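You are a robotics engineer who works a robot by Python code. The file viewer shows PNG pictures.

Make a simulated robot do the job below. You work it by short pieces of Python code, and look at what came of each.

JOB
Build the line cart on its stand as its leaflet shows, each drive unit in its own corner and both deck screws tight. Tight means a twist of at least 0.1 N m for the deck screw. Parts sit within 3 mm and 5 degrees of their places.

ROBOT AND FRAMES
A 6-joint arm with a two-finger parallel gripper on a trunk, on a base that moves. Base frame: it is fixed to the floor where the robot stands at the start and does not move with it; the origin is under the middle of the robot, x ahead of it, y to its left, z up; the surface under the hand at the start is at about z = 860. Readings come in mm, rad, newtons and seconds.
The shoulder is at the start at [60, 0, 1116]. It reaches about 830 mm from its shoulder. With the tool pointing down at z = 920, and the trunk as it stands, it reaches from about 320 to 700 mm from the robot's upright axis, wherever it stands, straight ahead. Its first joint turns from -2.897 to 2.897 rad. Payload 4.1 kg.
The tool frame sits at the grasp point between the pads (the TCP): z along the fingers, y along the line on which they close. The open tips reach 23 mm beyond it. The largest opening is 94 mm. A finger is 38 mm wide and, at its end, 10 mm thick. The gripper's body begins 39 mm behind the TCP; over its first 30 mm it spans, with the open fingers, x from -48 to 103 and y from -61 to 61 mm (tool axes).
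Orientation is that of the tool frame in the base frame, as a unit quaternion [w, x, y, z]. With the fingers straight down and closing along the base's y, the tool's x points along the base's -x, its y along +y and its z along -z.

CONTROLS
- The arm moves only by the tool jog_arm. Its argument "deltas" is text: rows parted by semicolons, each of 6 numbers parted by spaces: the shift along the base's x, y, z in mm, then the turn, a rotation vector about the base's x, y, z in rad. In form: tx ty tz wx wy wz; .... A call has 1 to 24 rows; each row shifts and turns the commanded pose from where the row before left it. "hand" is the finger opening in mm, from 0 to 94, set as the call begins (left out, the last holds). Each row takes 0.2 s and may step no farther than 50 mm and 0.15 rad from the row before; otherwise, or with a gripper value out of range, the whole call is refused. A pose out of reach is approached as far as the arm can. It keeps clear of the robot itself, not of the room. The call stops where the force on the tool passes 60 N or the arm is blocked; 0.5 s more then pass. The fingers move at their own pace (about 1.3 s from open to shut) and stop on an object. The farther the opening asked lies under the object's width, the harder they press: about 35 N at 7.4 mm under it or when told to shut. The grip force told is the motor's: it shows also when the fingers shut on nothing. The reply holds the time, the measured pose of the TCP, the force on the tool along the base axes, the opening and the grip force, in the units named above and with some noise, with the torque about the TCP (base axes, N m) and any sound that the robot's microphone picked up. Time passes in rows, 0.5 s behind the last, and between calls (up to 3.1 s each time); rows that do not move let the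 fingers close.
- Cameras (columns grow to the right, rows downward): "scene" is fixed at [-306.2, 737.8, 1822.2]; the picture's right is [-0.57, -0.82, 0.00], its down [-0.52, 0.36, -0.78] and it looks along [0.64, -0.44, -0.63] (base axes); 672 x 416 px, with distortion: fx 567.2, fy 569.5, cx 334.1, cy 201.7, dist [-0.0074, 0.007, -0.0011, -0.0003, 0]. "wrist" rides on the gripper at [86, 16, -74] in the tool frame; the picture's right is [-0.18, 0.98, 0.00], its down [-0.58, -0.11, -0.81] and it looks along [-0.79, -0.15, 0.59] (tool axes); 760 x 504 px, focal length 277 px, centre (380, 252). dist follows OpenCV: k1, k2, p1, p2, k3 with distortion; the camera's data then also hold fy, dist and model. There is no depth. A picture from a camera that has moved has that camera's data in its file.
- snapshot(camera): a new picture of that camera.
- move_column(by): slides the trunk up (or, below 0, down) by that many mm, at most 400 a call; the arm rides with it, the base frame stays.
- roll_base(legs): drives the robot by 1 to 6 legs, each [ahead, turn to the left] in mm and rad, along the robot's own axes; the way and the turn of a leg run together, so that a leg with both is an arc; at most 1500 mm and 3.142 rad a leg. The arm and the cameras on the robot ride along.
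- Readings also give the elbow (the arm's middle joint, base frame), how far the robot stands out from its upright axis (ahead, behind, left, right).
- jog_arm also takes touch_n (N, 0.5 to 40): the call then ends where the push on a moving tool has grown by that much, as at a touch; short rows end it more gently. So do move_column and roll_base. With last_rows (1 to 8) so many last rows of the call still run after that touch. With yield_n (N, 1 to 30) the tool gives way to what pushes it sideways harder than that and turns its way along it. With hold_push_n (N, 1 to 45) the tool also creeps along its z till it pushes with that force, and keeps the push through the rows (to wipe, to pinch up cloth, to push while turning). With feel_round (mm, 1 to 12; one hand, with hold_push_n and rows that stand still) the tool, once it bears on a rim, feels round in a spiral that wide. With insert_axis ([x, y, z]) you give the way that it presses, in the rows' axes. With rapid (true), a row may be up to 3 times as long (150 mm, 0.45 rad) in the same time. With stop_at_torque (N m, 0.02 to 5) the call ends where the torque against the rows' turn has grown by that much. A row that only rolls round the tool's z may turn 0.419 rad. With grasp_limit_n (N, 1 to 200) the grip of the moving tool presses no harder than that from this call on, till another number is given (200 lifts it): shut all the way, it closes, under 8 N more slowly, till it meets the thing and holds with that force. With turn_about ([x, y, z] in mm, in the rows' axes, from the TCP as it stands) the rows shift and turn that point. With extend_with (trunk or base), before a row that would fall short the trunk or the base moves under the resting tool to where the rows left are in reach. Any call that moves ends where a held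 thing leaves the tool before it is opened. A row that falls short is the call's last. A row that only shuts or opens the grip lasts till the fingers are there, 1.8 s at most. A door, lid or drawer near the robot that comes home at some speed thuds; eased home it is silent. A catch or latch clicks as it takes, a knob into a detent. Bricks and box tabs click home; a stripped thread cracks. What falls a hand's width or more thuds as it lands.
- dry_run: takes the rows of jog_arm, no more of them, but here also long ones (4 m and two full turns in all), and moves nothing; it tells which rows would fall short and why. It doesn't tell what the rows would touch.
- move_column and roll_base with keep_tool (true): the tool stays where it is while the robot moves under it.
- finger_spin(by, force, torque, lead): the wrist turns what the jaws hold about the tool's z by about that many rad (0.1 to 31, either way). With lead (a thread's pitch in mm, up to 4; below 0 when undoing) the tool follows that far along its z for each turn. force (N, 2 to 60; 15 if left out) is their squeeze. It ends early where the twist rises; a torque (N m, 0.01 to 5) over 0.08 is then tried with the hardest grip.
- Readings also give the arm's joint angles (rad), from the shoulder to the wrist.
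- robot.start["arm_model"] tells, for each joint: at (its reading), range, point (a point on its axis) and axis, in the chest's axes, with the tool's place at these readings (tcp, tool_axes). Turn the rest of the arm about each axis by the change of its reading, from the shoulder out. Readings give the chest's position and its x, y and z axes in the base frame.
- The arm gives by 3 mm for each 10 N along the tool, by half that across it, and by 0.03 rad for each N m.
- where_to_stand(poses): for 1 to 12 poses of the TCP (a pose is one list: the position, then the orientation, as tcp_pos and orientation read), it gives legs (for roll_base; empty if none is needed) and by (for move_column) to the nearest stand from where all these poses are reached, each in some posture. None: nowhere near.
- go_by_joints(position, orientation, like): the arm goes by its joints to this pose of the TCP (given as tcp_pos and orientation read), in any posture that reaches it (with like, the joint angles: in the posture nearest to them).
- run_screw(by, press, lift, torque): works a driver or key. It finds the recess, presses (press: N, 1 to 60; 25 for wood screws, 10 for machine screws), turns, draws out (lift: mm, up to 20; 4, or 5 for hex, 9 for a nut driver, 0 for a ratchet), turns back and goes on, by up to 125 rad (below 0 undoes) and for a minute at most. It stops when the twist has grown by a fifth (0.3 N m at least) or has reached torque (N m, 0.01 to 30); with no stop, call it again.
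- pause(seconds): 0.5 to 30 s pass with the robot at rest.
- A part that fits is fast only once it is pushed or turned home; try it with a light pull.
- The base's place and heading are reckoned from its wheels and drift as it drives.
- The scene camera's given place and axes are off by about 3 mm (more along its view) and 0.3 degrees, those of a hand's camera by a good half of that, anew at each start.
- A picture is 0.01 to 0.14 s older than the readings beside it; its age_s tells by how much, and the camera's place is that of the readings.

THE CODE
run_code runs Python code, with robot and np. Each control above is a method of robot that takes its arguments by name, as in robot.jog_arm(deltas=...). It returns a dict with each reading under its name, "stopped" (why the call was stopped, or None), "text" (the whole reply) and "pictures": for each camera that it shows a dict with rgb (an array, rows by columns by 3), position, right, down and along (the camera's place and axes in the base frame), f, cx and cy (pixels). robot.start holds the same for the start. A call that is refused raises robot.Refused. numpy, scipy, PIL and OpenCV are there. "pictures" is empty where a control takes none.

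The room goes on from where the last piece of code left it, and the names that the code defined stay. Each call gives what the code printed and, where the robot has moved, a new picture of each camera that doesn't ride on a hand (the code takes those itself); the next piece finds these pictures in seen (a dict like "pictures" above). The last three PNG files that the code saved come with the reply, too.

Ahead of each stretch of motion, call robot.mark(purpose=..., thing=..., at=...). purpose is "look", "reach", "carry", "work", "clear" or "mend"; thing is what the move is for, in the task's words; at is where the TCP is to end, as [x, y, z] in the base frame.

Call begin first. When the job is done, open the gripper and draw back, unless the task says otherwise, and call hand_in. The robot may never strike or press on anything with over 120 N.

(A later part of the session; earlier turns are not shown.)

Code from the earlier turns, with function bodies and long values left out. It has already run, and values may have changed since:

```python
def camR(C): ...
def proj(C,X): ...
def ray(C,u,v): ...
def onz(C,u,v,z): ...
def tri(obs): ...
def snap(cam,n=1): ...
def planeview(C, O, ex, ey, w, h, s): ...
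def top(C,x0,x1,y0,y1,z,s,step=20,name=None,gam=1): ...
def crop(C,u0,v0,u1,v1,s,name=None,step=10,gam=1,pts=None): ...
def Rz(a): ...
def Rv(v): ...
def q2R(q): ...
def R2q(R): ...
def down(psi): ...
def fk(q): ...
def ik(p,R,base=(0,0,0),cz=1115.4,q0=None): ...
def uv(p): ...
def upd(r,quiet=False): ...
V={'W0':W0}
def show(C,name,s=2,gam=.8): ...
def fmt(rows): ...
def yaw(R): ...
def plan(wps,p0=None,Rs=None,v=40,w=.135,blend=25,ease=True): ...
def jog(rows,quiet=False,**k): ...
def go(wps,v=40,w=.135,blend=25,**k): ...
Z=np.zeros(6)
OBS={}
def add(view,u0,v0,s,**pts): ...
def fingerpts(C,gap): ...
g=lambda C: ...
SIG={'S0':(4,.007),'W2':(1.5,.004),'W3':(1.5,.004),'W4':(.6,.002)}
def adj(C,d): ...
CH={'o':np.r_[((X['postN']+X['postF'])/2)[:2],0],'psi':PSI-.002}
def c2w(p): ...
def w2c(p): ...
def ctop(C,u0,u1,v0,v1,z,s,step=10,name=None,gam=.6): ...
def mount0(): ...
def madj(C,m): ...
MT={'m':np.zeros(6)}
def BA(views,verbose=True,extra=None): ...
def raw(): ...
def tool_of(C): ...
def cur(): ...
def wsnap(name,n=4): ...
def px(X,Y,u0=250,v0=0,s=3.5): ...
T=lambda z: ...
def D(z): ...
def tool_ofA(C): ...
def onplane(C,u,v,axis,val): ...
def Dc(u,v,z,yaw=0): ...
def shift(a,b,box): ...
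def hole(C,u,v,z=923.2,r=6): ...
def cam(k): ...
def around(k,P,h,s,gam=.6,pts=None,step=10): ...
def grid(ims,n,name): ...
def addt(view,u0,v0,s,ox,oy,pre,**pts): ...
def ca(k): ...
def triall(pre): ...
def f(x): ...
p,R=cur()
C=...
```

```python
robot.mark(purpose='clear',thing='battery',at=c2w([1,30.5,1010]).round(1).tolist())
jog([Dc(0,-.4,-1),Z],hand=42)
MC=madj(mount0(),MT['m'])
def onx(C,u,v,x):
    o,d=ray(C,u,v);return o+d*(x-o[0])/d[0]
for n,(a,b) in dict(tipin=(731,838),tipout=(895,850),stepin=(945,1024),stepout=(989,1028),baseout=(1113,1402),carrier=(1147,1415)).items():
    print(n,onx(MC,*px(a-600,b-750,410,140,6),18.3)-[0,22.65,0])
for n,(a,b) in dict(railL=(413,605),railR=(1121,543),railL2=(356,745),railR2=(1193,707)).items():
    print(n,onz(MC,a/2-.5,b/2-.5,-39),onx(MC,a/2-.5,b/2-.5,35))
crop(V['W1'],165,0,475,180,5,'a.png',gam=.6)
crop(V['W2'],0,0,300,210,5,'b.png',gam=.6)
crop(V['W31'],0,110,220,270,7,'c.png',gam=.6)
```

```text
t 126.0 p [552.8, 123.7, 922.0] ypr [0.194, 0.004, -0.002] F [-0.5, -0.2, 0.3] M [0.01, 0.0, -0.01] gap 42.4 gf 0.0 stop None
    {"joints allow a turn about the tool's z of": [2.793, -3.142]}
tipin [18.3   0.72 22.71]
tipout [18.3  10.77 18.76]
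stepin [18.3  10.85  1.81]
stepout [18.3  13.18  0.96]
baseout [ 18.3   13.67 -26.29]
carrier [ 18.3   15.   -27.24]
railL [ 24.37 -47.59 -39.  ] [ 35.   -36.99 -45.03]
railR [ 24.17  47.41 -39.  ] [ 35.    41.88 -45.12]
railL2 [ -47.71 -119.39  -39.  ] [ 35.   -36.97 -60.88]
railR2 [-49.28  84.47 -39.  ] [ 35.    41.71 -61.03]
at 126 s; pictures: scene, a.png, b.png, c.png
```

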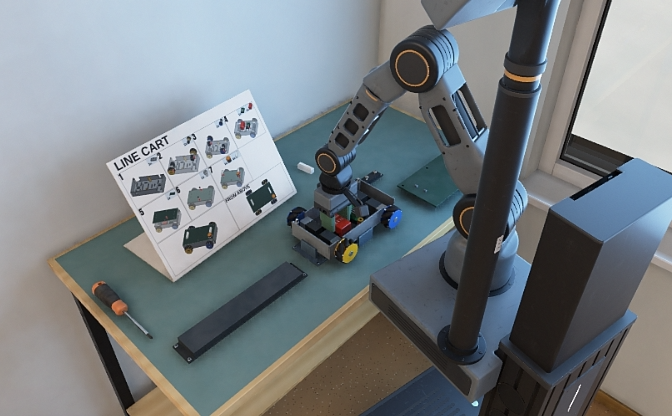

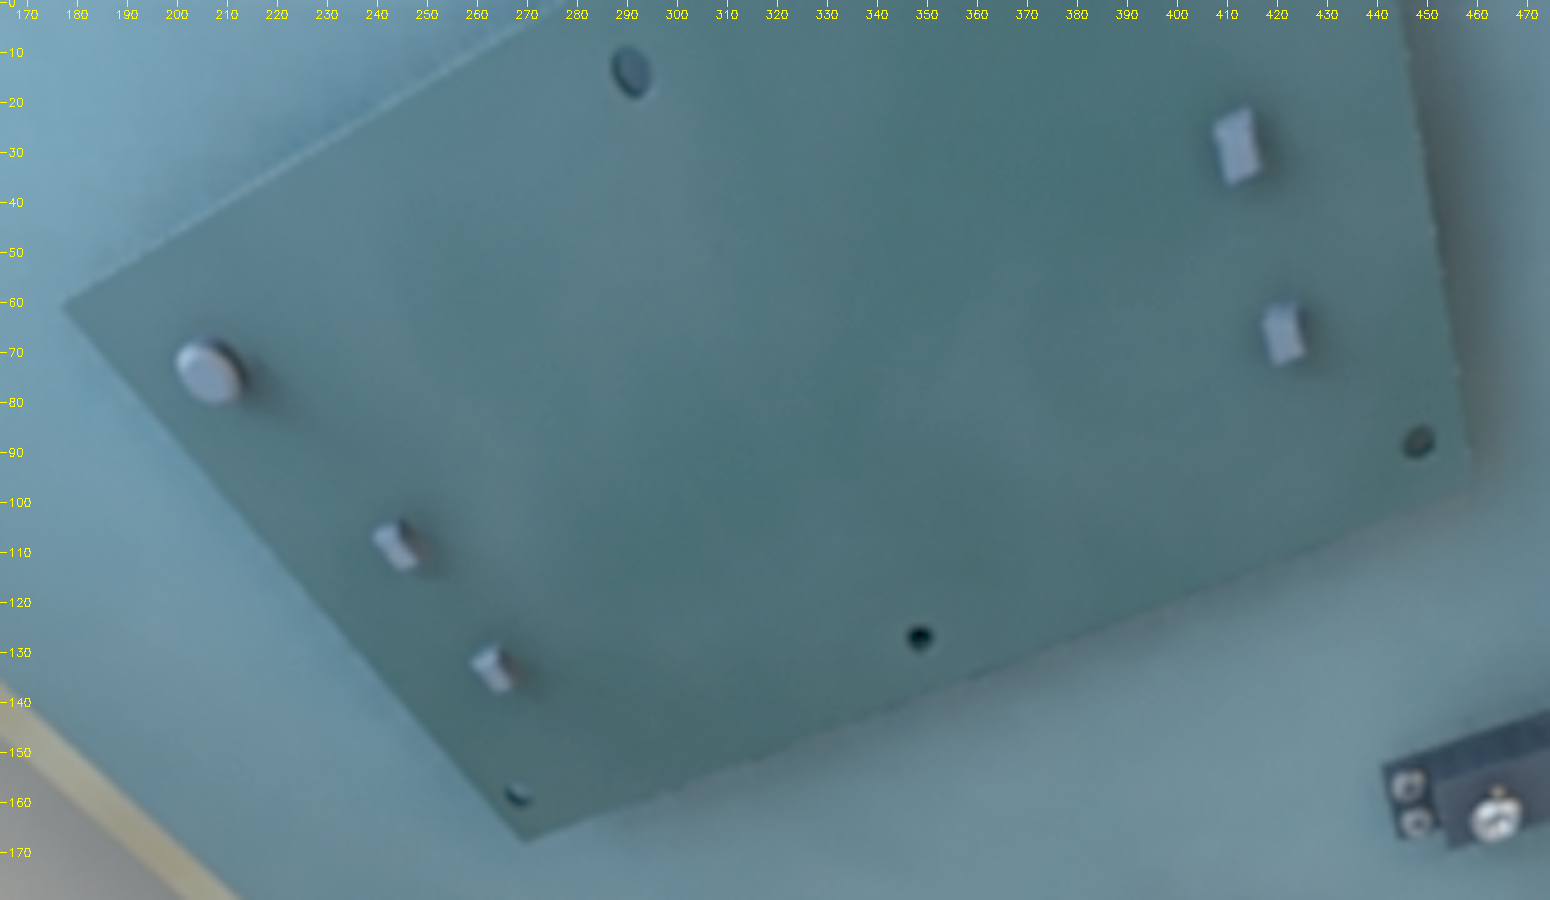

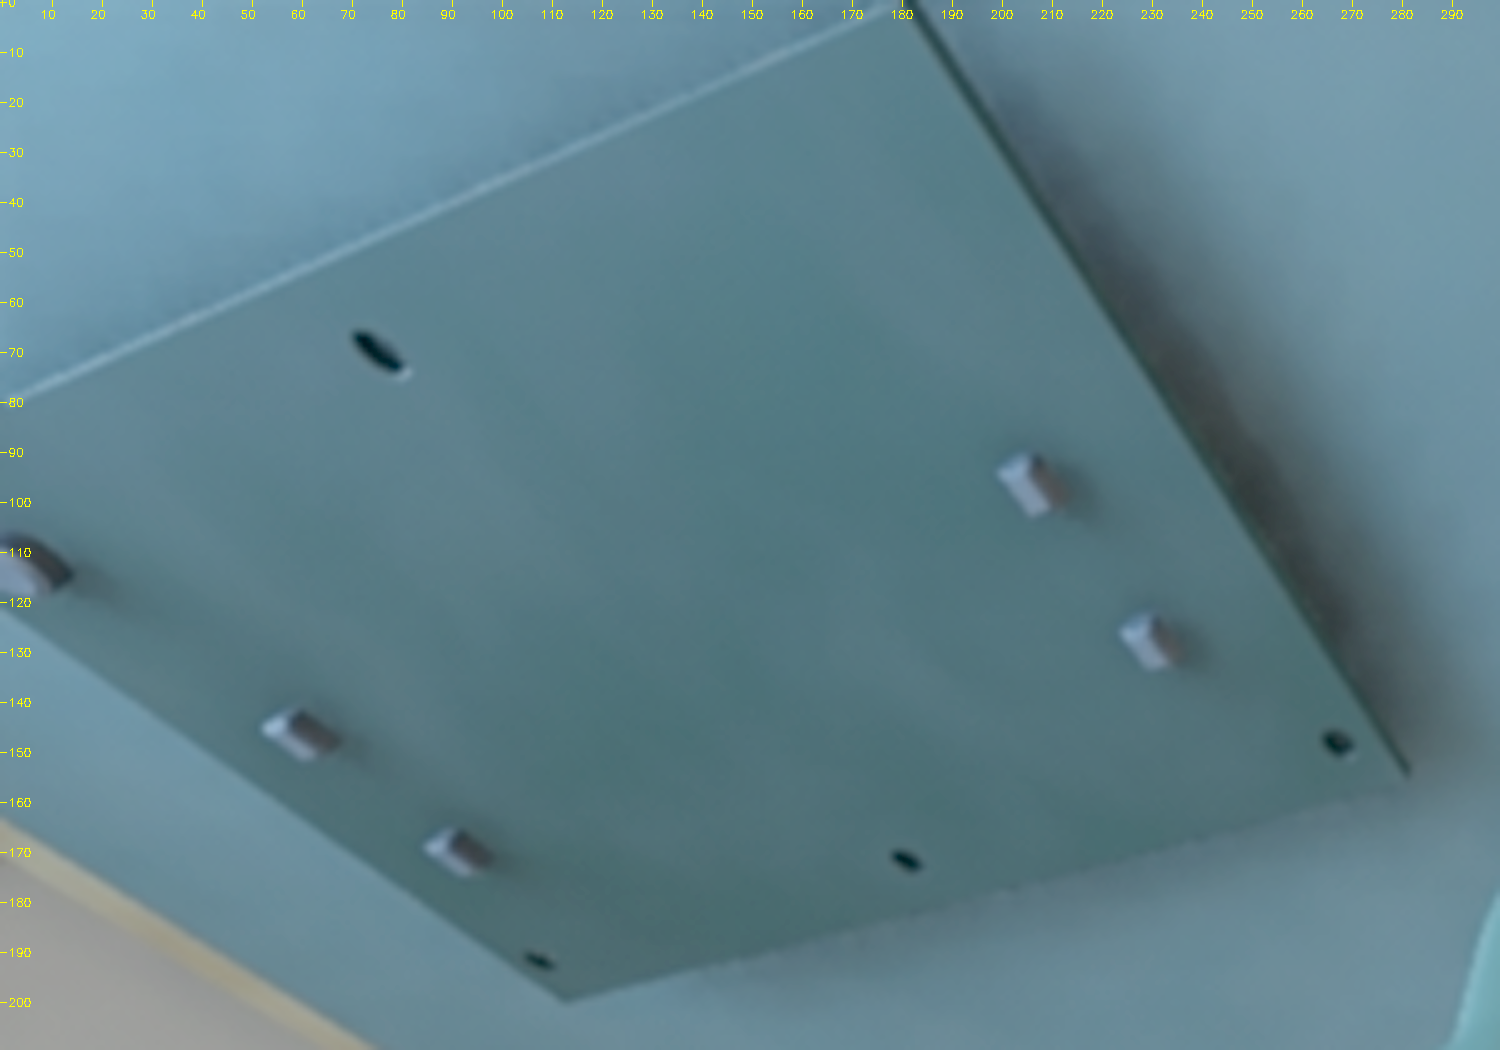

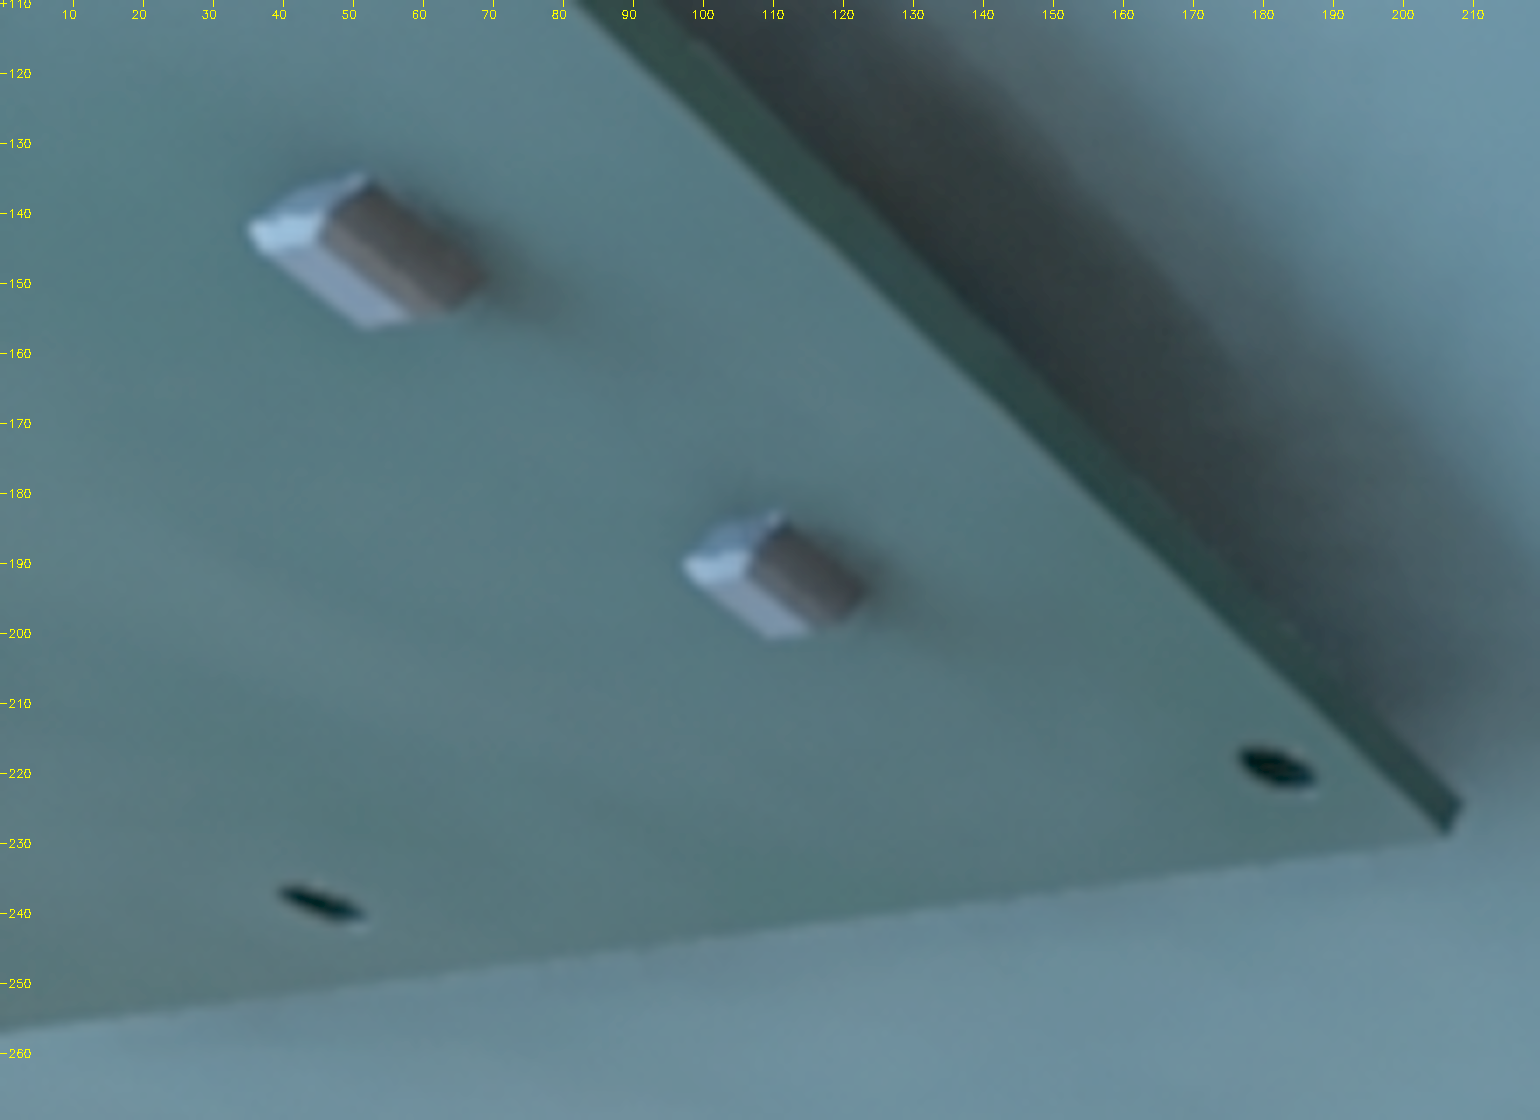

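```python
addt('W1',165,0,5,0,0,'d_',NR=(61,304),FR=(526,843),FL=(1476,490),hN=(631,71),hF=(919,638),hL=(1418,442),hR=(519,794),pB=(208,374),pR1=(393,549),pR2=(490,673),pL1=(1237,149),pL2=(1284,336))
addt('W2',0,0,5,0,0,'d_',FR=(566,1003),FL=(1410,779),hN=(381,354),hF=(907,861),hL=(1338,743),hR=(540,962),pR1=(289,740),pR2=(449,859),pL1=(1023,490),pL2=(1145,648))
addt('W31',0,110,7,0,0,'d_',FL=(1449,838),FLb=(1466,800),hF=(326,905),hL=(1279,769),pL1=(335,286),pL2=(755,610))
addt('S0',390,140,12,0,0,'d_',FL=(82,548),FR=(701,112),NR=(1153,322),NL=(553,794),hL=(155,545),hR=(720,141),hF=(443,334),hN=(826,526))
addt('W0',260,110,6,0,0,'d_',NL=(1048,80),FL=(1168,565),FR=(322,788),hN=(500,335),hF=(693,657),hL=(1121,542),hR=(322,758),pB=(122,509))
addt('W22',0,0,2,0,0,'d_',FL=(349,207),hL=(292,171));addt('W24',0,0,2,0,0,'d_',FL=(229,335),hL=(147,298),FLb=(239,324));addt('W3',0,0,2,0,0,'d_',FL=(309,352),hL=(273,338),hF=(104,375))
add('W0',0,0,2,tabC=(347,348));add('W1',0,0,2,tabC=(108,96),postF=(1458,169));add('W22',0,0,2,postF=(1074,327));add('W24',0,0,2,postF=(1150,507));add('W31',0,0,2,postN=(1226,293))
OBS['postN']['W0']=(664.9,139.6);OBS['postF']['W0']=(631.8,210.3);OBS['pinL']['W0']=(750.5,189)
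SIG.update({'W0':(4,.006),'W1':(1.5,.004)})
for k in V:
    if k not in SIG: SIG[k]=(.7,.0015)
A,X=BA(['S0','W0','W1','W2','W3','W4','W5','W10','W22','W24','W31'],False)
for n in X:
    if n.startswith('d_') or n in('tabC','postN','postF','pinL','pinR','bonbR','bonbL'): print(n,w2c(X[n]))
print('edge',[w2c(onz(A['W0'],a/2-.5,b/2-.5,860.5)) for a,b in [(347,348),(700,189),(1100,22)]])
crop(V['W0'],165,0,465,200,5,'a.png',pts=[c2w([u,v,860.5]) for u in (-170,-175,-180) for v in (-250,-330,-410)])
```

```text
mount [-1.18  0.37 -0.7 ] [-0.15  2.48  1.03] g [-0.71  0.8   0.04 -8.82] cam in tool [ 87.28  16.67 -74.12] [ 87.83  15.58 -74.83] fres 1.8448774636510734
S0 [ 2.64 -6.43 -1.97] [ 5.21 -3.25 -7.7 ]
W0 [ 1.14 -0.93 -1.19] [-0.75  2.35  1.11]
W1 [ 1.52 -1.27  0.69] [0.43 3.33 0.98]
W2 [0.43 0.81 0.29] [ 0.73 -0.14  0.97]
W3 [-0.45 -0.42  0.05] [-0.84  2.03 -0.03]
W4 [-0.87  0.18  0.22] [-0.11  0.03  2.55]
W5 [1.01 0.08 0.28] [-1.21 -0.81  0.7 ]
W10 [-0.17  0.27 -0.38] [-0.49  0.34  0.44]
W22 [ 0.39  0.32 -0.88] [ 0.57 -0.42 -0.5 ]
W24 [ 0.14 -0.66  0.17] [ 0.13  0.04 -0.97]
W31 [-0.68  0.05  0.23] [-0.04 -0.28 -1.21]
postN [-53.91   0.74 923.91]
postF [ 52.2    0.58 923.65]
pinR [  51.46 -110.09  930.7 ]
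pinL [ 52.51 111.53 930.22]
bonbR [ 167.3  -256.78  860.85]
bonbL [ 171.75 -220.32  860.92]
d_NR [-130.38 -449.51  880.81]
d_FR [  -1.63 -447.98  882.5 ]
d_FL [  -0.97 -209.5   882.24]
d_hN [-119.01 -329.3   881.89]
d_hF [ -13.36 -329.36  882.45]
d_hL [ -12.98 -218.53  882.26]
d_hR [ -13.66 -440.    882.7 ]
d_pB [-112.36 -429.62  887.35]
d_pR1 [ -73.81 -420.95  887.7 ]
d_pR2 [ -43.7 -421.4  887.5]
d_pL1 [ -73.43 -238.44  888.54]
d_pL2 [ -43.37 -238.2   888.77]
d_FLb [  -0.38 -210.94  876.49]
d_NL [-130.77 -209.46  881.3 ]
tabC [-180.76 -566.46  859.43]
edge [array([-181.18, -565.19,  860.5 ]), array([-184.9 , -288.23,  860.5 ]), array([-182.59,  -92.18,  860.5 ])]
at 126 s; pictures: a.png
```

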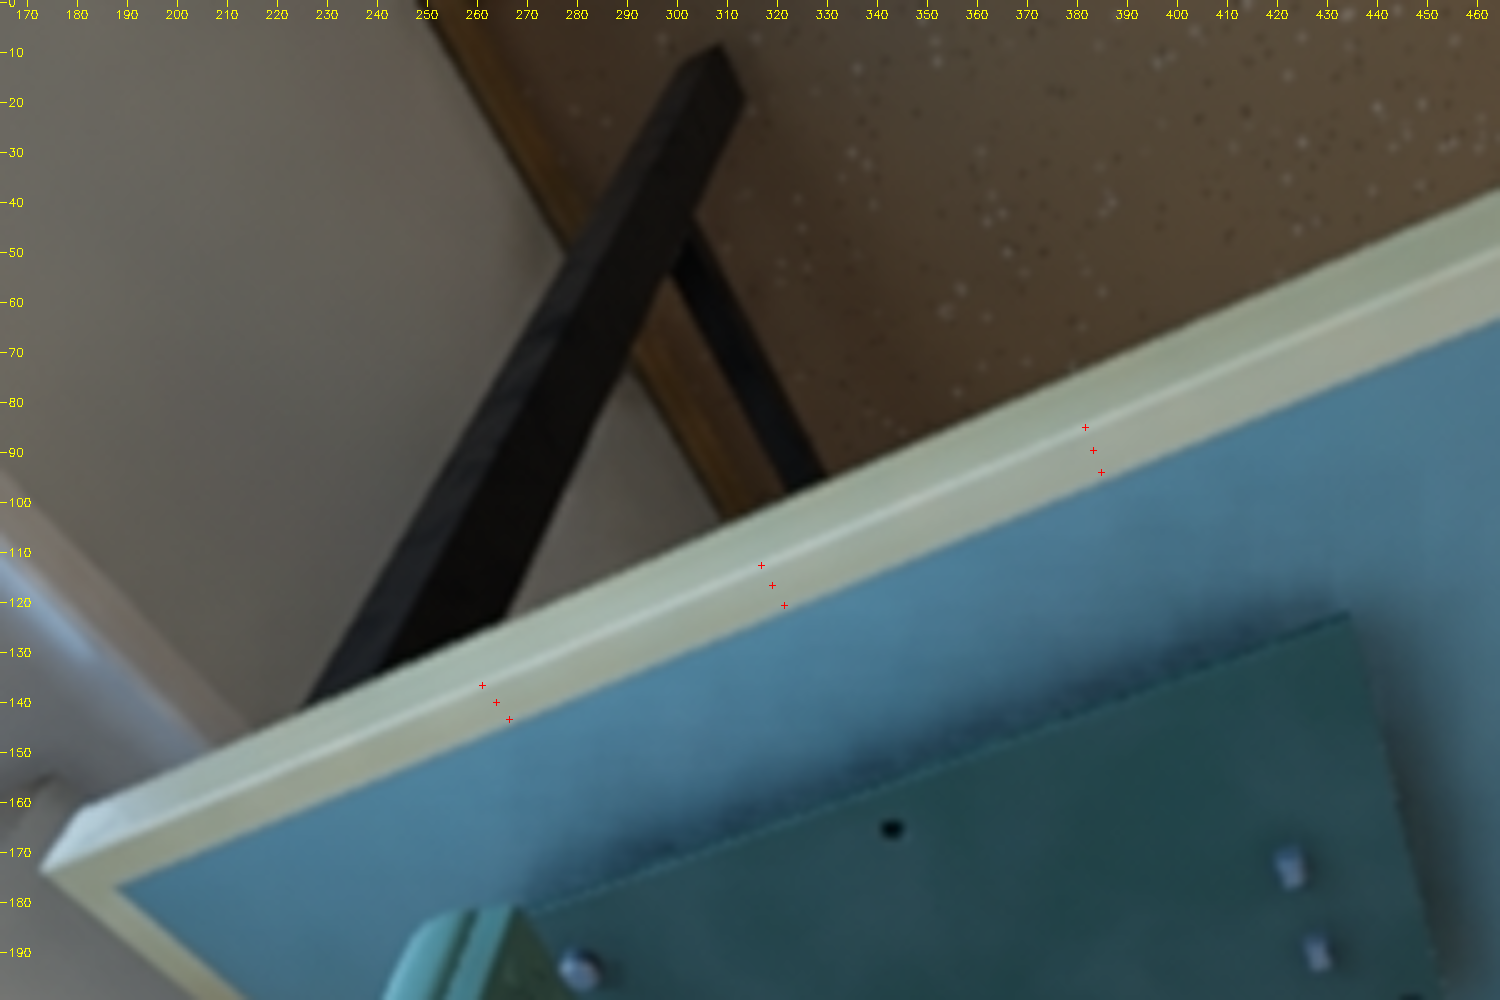

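```python
print(onplane(A['W31'],*OBS['d_FLb']['W31'],1,-209.5),onplane(A['W24'],*OBS['d_FLb']['W24'],1,-209.5))
def horiz(t,side=1,dpsi=0):
    R=np.array([[0,side,0],[0,0,side],[1,0,0.]]).T
    return Rz(CH['psi']+dpsi)@Rv([0,t,0])@R
print(np.linalg.det(horiz(.1)))
for bx in (0,-20,-50):
  for side in (1,-1):
    q=[.8,.9,0,2,-1,-1.4,-side*1.5]
    for n,p in dict(pre=(-185,-329,897),pick=(-143,-329,892),lift=(-143,-329,975),mid=(-110,-165,975),over=(-77,0,970),place=(-77,0,943)).items():
        q,e=ik(c2w(p),horiz(.12,side),base=(bx+2,0,0),q0=q);print(bx,side,n,q,round(e,1))
poses=[list(c2w(p))+R2q(horiz(.12)) for p in [(-185,-329,897),(-143,-329,892),(-110,-165,975),(-77,0,943),(-110,0,945)]]
print(robot.where_to_stand(poses=poses)['text'])
```

```text
[  -1.55 -209.5   877.51] [  -0.96 -209.5   877.81]
0.9999999999999999
0 1 pre [ 0.97  1.02  0.    2.   -1.18 -1.4  -4.6 ] 0.0
0 1 pick [ 0.87  1.05  0.    1.93 -1.08 -1.37 -4.57] 0.0
0 1 lift [ 0.87  0.79  0.    2.06 -1.11 -1.31 -4.45] 0.0
0 1 mid [ 0.46  0.7   0.    2.41 -0.65 -1.42 -4.69] 0.0
0 1 over [-0.19  0.71  0.    2.48 -0.01 -1.49 -4.71] 0.0
0 1 place [-0.19  0.82  0.    2.43 -0.01 -1.56 -4.71] 0.0
0 -1 pre [ 0.97  1.02  0.    2.   -1.18 -1.4  -1.46] 0.0
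0 -1 pick [ 0.87  1.05  0.    1.93 -1.08 -1.37 -1.42] 0.0
0 -1 lift [ 0.87  0.79  0.    2.06 -1.11 -1.31 -1.31] 0.0
0 -1 mid [ 0.46  0.7   0.    2.41 -0.65 -1.42 -1.55] 0.0
0 -1 over [-0.19  0.71  0.    2.48 -0.01 -1.49 -1.57] 0.0
0 -1 place [-0.19  0.82  0.    2.43 -0.01 -1.56 -1.57] 0.0
-20 1 pre [ 0.92  1.03  0.    1.96 -1.14 -1.39 -4.57] 0.0
-20 1 pick [ 0.83  1.06  0.    1.88 -1.05 -1.35 -4.54] 0.0
-20 1 lift [ 0.83  0.81  0.    2.01 -1.08 -1.29 -4.43] 0.0
-20 1 mid [ 0.43  0.71  0.    2.35 -0.63 -1.39 -4.67] 0.0
-20 1 over [-0.17  0.71  0.    2.42 -0.02 -1.44 -4.71] 0.0
-20 1 place [-0.17  0.82  0.    2.37 -0.02 -1.5  -4.71] 0.0
-20 -1 pre [ 0.92  1.03  0.    1.96 -1.14 -1.39 -1.43] 0.0
-20 -1 pick [ 0.83  1.06  0.    1.88 -1.05 -1.35 -1.4 ] 0.0
-20 -1 lift [ 0.83  0.81  0.    2.01 -1.08 -1.29 -1.28] 0.0
-20 -1 mid [ 0.43  0.71  0.    2.35 -0.63 -1.39 -1.52] 0.0
-20 -1 over [-0.17  0.71  0.    2.42 -0.02 -1.44 -1.57] 0.0
-20 -1 place [-0.17  0.82  0.    2.37 -0.02 -1.5  -1.57] 0.0
-50 1 pre [ 0.86  1.04  0.    1.89 -1.08 -1.35 -4.53] 0.0
-50 1 pick [ 0.77  1.08  0.    1.8  -1.01 -1.31 -4.49] 0.0
-50 1 lift [ 0.77  0.84  0.    1.93 -1.04 -1.25 -4.39] 0.0
-50 1 mid [ 0.39  0.73  0.    2.26 -0.6  -1.33 -4.63] 0.0
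-50 1 over [-0.15  0.73  0.    2.32 -0.04 -1.36 -4.71] 0.0
-50 1 place [-0.15  0.83  0.    2.28 -0.04 -1.42 -4.71] 0.0
-50 -1 pre [ 0.86  1.04  0.    1.89 -1.08 -1.35 -1.39] 0.0
-50 -1 pick [ 0.77  1.08  0.    1.8  -1.01 -1.31 -1.35] 0.0
-50 -1 lift [ 0.77  0.84  0.    1.93 -1.04 -1.25 -1.25] 0.0
-50 -1 mid [ 0.39  0.73  0.    2.26 -0.6  -1.33 -1.49] 0.0
-50 -1 over [-0.15  0.73  0.    2.32 -0.04 -1.36 -1.57] 0.0
-50 -1 place [-0.15  0.83  0.    2.28 -0.04 -1.42 -1.57] 0.0
legs: [[-150.0, 0.0]]
by: 0.0
at 126 s; pictures: scene
```

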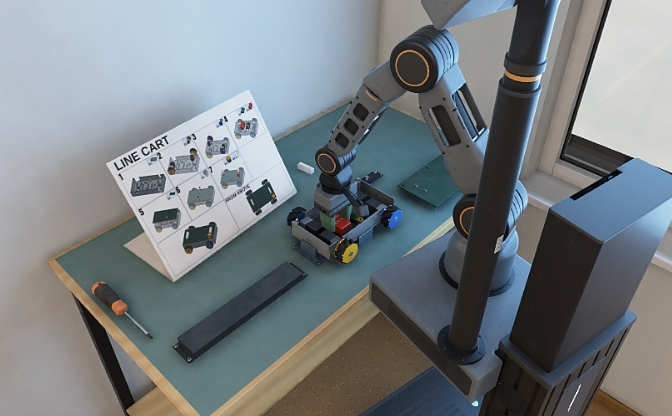

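```python
KP=[(x,y,z) for x in (-19,19) for y in (-34,34) for z in (23,)]+[(x,y,-39) for x in (-30,30) for y in (-50,50)]+[(105,y,z) for y in (-5,37) for z in (-55,-95)]+[(x,y,-177) for x in (-50,50) for y in (-50,50)]
def simj(q0,q1,bx,n=12,cz=1115.9):
    for t in np.linspace(0,1,n+1):
        p,R=fk(q0+(q1-q0)*t);p=p+[bx,0,cz];P=np.array([p+R@k for k in KP]);Pc=np.array([w2c(x) for x in P])
        ov=Pc[Pc[:,0]>-185]
        print(round(t,2),w2c(p),'minz',P[:,2].min().round(),'minz over table',ov[:,2].min().round() if len(ov) else None,'min x rel',(P[:,0].min()-bx).round())
q0,_=ik(c2w([1,30,985]),down(.194),base=(152,0,0))
q1,_=ik(c2w([-205,-329,915]),horiz(.12),base=(-28,0,0),q0=[.8,.9,0,2,-1,-1.4,1.7]);print(q0,q1)
simj(q0,q1,-28)
```

```text
[-0.35  0.3   0.    2.18 -0.    0.67  0.16] [ 0.95  0.97  0.    2.   -1.17 -1.38  1.73]
0.0 [-175.69   64.35  985.5 ] minz 962.0 minz over table 962.0 min x rel 291.0
0.08 [-142.49   18.45  969.98] minz 944.0 minz over table 944.0 min x rel 324.0
0.17 [-116.01  -28.41  957.06] minz 930.0 minz over table 930.0 min x rel 351.0
0.25 [-96.48 -74.69 946.25] minz 916.0 minz over table 916.0 min x rel 374.0
0.33 [ -83.92 -119.09  937.11] minz 903.0 minz over table 903.0 min x rel 383.0
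0.42 [ -78.22 -160.55  929.33] minz 892.0 minz over table 892.0 min x rel 381.0
0.5 [ -79.13 -198.26  922.77] minz 882.0 minz over table 882.0 min x rel 375.0
0.58 [ -86.36 -231.67  917.42] minz 874.0 minz over table 874.0 min x rel 366.0
0.67 [ -99.57 -260.42  913.43] minz 869.0 minz over table 869.0 min x rel 353.0
0.75 [-118.39 -284.41  911.03] minz 866.0 minz over table 866.0 min x rel 335.0
0.83 [-142.46 -303.68  910.46] minz 866.0 minz over table 866.0 min x rel 314.0
0.92 [-171.43 -318.44  911.93] minz 869.0 minz over table 871.0 min x rel 288.0
1.0 [-205.  -329.   915.5] minz 871.0 minz over table 947.0 min x rel 260.0
at 126 s; pictures: none, as the robot has not moved
```

```python
q0,_=ik(c2w([1,30,1040]),down(.194),base=(152,0,0))
q1,_=ik(c2w([-215,-329,1010]),horiz(.12),base=(-28,0,0),q0=[.8,.9,0,2,-1,-1.4,1.7]);print(q0,q1)
simj(q0,q1,-28)
```

```text
[-0.35  0.17  0.    2.13 -0.    0.83  0.16] [ 0.97  0.67  0.    2.14 -1.22 -1.33  1.88]
0.0 [-175.69   64.35 1040.5 ] minz 1017.0 minz over table 1017.0 min x rel 291.0
0.08 [-142.56   14.89 1027.36] minz 1001.0 minz over table 1001.0 min x rel 325.0
0.17 [-116.63  -35.45 1017.78] minz 990.0 minz over table 990.0 min x rel 351.0
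0.25 [ -98.04  -84.79 1011.  ] minz 981.0 minz over table 981.0 min x rel 374.0
0.33 [ -86.71 -131.54 1006.29] minz 972.0 minz over table 972.0 min x rel 376.0
0.42 [ -82.34 -174.47 1003.05] minz 966.0 minz over table 966.0 min x rel 374.0
0.5 [ -84.59 -212.69 1000.83] minz 960.0 minz over table 960.0 min x rel 368.0
0.58 [ -93.05 -245.63  999.43] minz 956.0 minz over table 956.0 min x rel 359.0
0.67 [-107.32 -273.    998.88] minz 954.0 minz over table 954.0 min x rel 346.0
0.75 [-127.02 -294.75  999.39] minz 954.0 minz over table 954.0 min x rel 328.0
0.83 [-151.75 -311.07 1001.27] minz 957.0 minz over table 957.0 min x rel 306.0
0.92 [-181.18 -322.32 1004.88] minz 961.0 minz over table 964.0 min x rel 280.0
1.0 [-215.  -329.  1010.5] minz 966.0 minz over table None min x rel 250.0
at 126 s; pictures: none, as the robot has not moved
```

```python
robot.mark(purpose='clear',thing='battery',at=c2w([1,30,1040]).round(1).tolist())
p,R=cur()
jog(plan([([p[0],p[1],1040],None)],v=34)+[Z])
C=wsnap('W54');show(C,'a.png')
ctop(C,-75,70,-130,120,910.2,6,name='b.png')
robot.mark(purpose='reach',thing='deck',at=c2w([-143,-329,892]).round(1).tolist())
r=upd(robot.roll_base(legs=[[-180,0]]));print(r['robot x, y, heading'],r['chest position'])
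C=wsnap('W55');show(C,'c.png')
```

```text
t 127.4 p [549.7, 127.2, 1040.2] ypr [0.194, 0.002, -0.002] F [-0.3, 0.5, 0.0] M [0.05, 0.02, -0.02] gap 42.4 gf 0.1 stop None
    {"joints allow a turn about the tool's z of": [2.793, -3.142]}
W54 tool [ 550.41  126.1  1040.03] ch [  -1.49   32.24 1040.03] ypr [194.07   2.24  -2.14]
t 128.9 p [372.6, 125.2, 1038.1] ypr [0.194, 0.004, -0.002] F [1.0, 1.4, -0.8] M [0.0, 0.02, 0.01] gap 42.4 gf 0.1 stop None
[-25.3, 3.2, 0.0] [-23.8, -1.7, 1115.6]
W55 tool [ 374.33  126.98 1037.17] ch [-174.17   66.7  1037.17] ypr [193.45   3.95  -0.89]
at 129 s; pictures: scene, a.png, b.png, c.png
```

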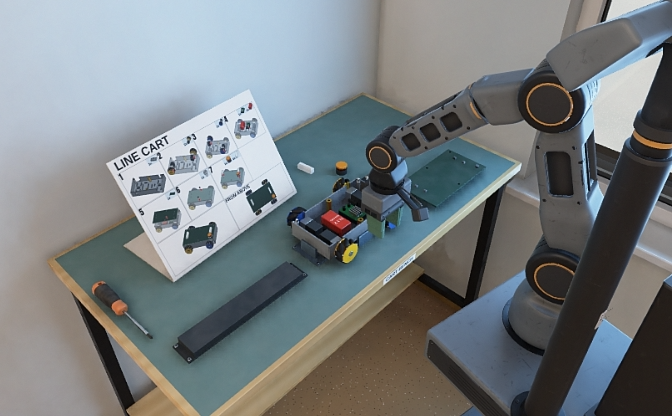

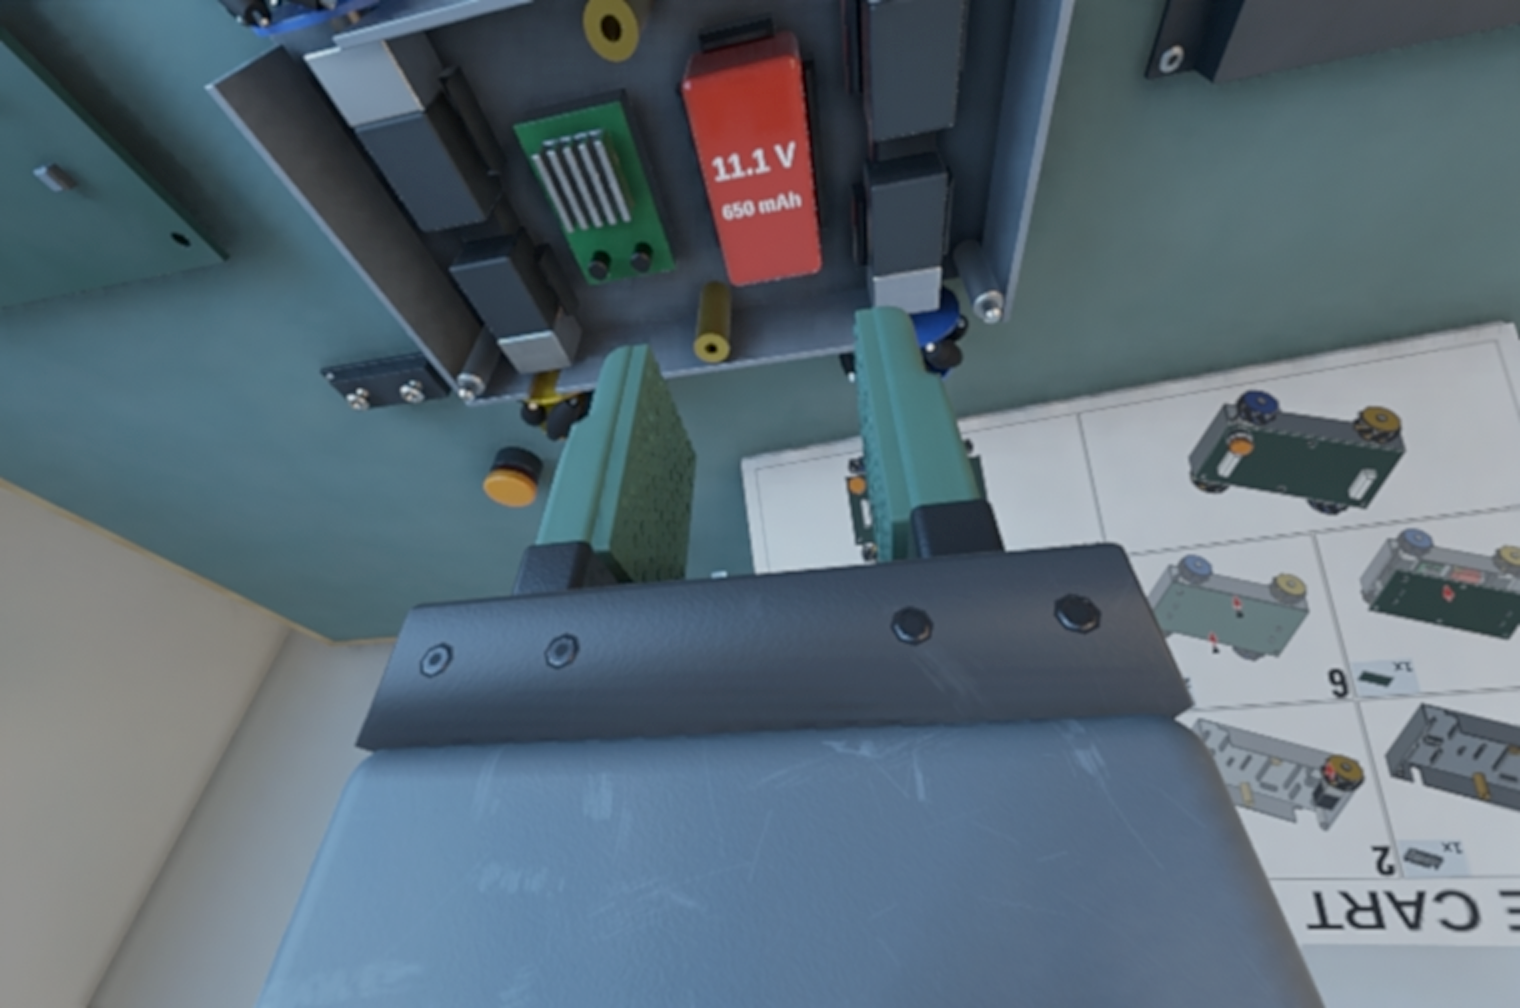

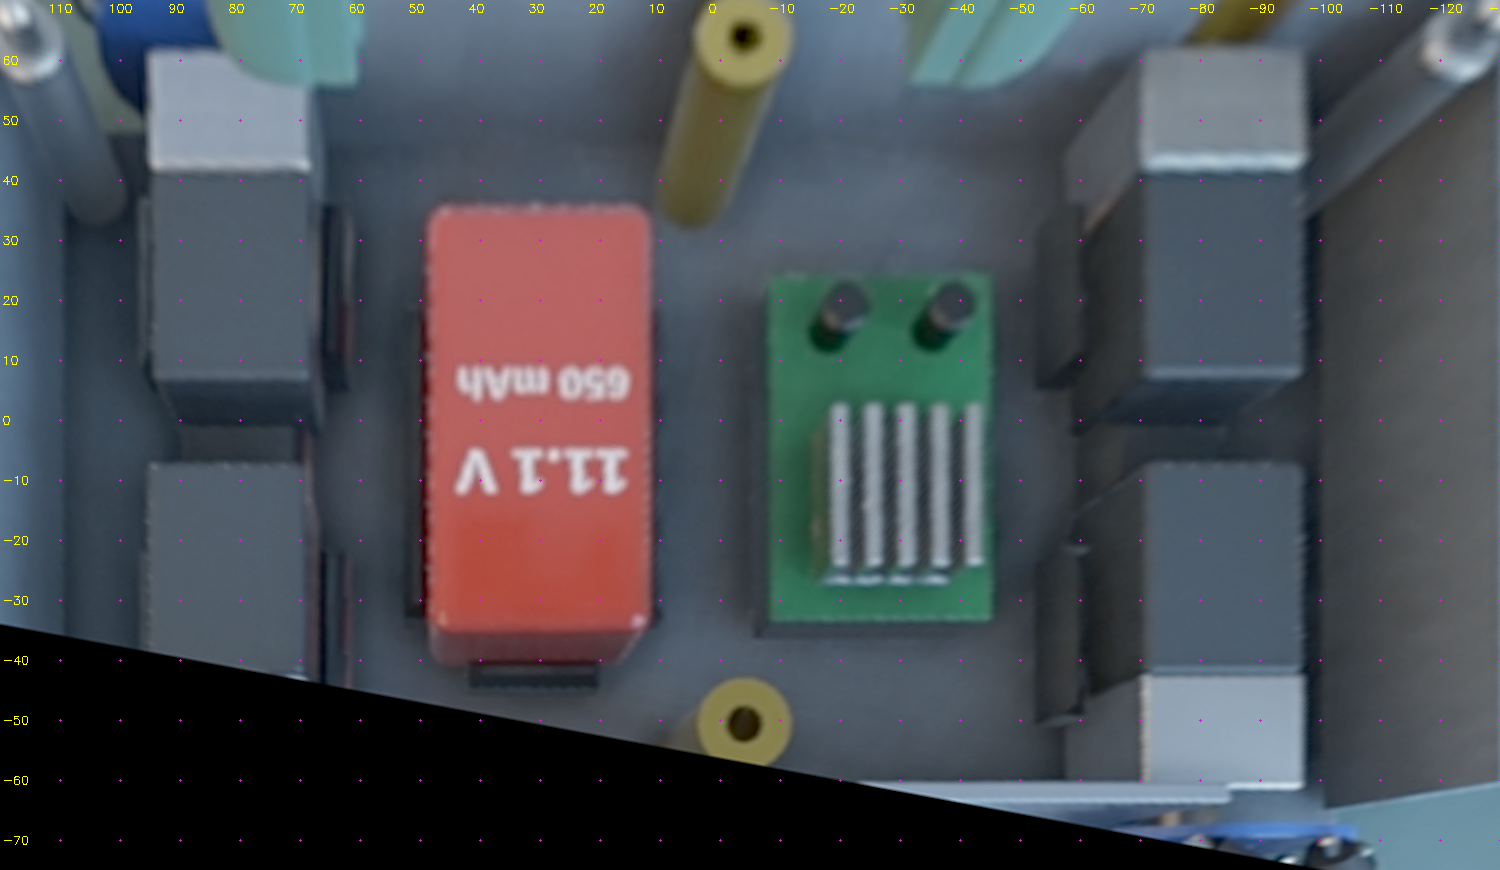

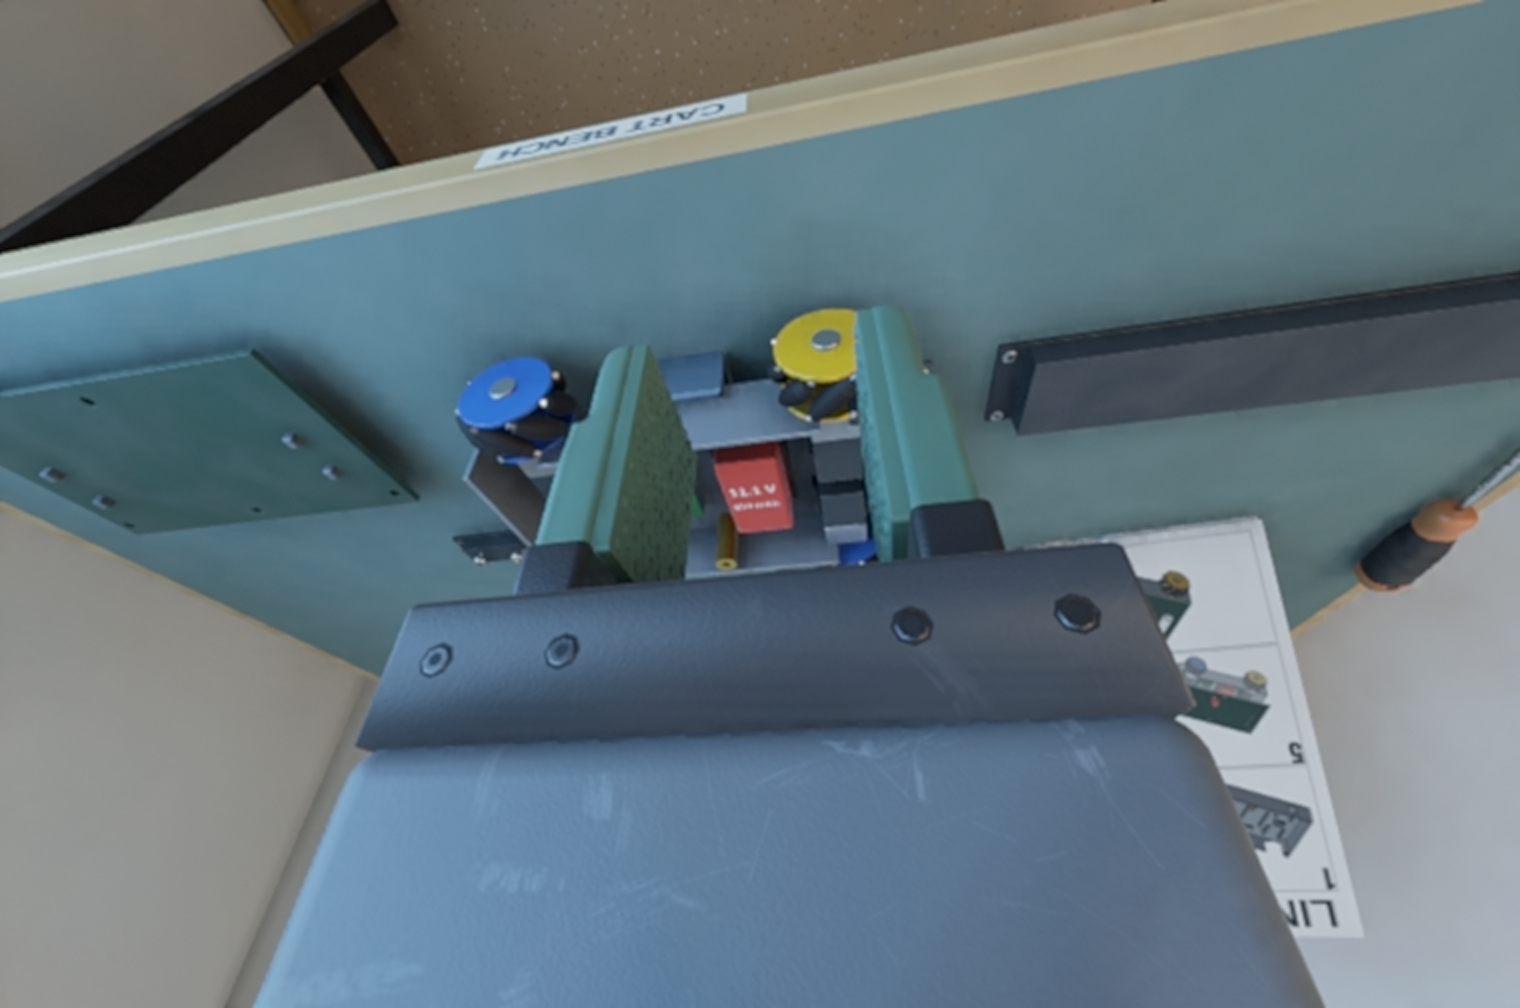

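```python
r=upd(robot.go_by_joints(position=c2w([-215,-329,1010]).tolist(),orientation=R2q(horiz(.12)),like=q1.tolist()))
print(r['joint angles'],r['chest position'])
C=wsnap('W56');show(C,'a.png')
```

```text
t 132.5 p [409.9, -270.8, 1010.6] ypr [-1.38, -0.003, 1.45] F [0.3, -0.5, 0.6] M [-0.02, 0.02, 0.01] gap 42.4 gf 0.1 stop None
[0.979, 0.667, 0.0, 2.152, -1.227, -1.333, 1.876] [-24.1, -0.7, 1116.3]
W56 tool [ 408.87 -270.47 1009.6 ] ch [-216.11 -330.04 1009.6 ] ypr [-1379.58    -1.14  1450.97]
at 133 s; pictures: scene, a.png
```

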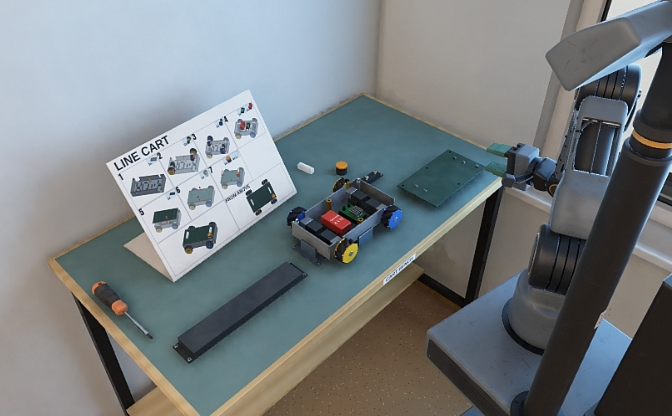

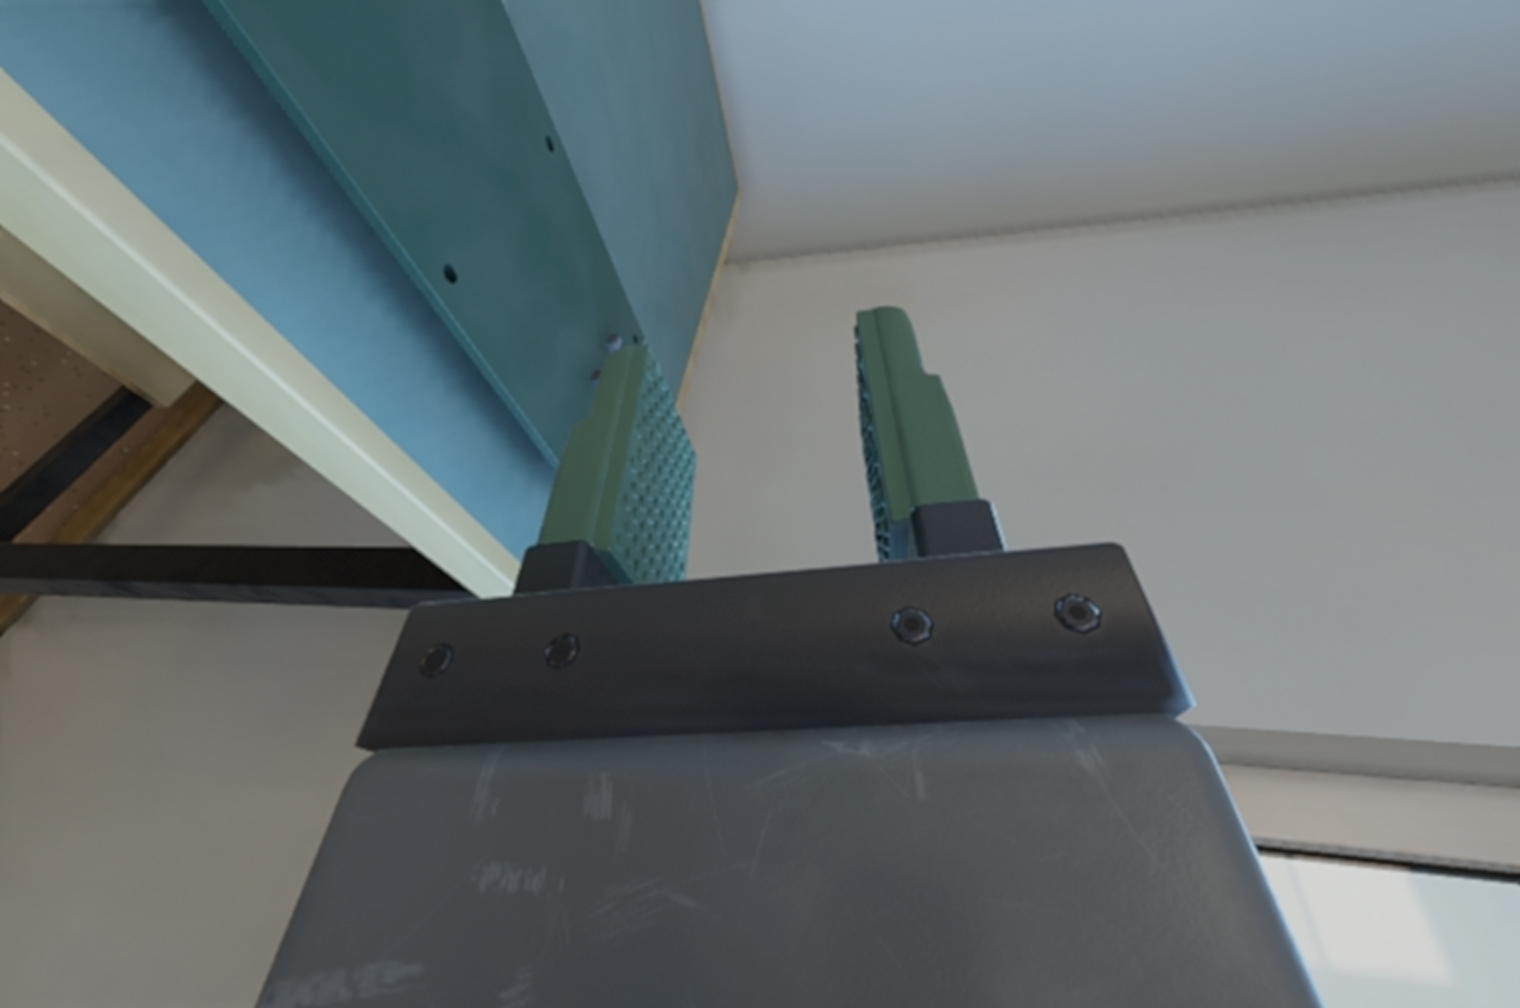

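```python
jog(plan([(c2w([-190,-329.3,899]),horiz(.12))],v=28)+[Z],hand=28)
C=wsnap('W57');show(C,'a.png',gam=.6)
S=snap('scene',6);crop(S,380,130,560,260,8,'b.png',gam=.6)
```

```text
t 134.1 p [434.5, -262.7, 899.7] ypr [-1.381, -0.002, 1.451] F [0.3, -0.3, -0.4] M [0.02, 0.02, -0.02] gap 28.1 gf 0.1 stop None
    {"joints allow a turn about the tool's z of": [1.222, -4.712]}
W57 tool [ 432.7  -261.79  897.75] ch [-191.05 -326.06  897.75] ypr [-1379.62    -1.17  1451.13]
at 134 s; pictures: scene, a.png, b.png
```

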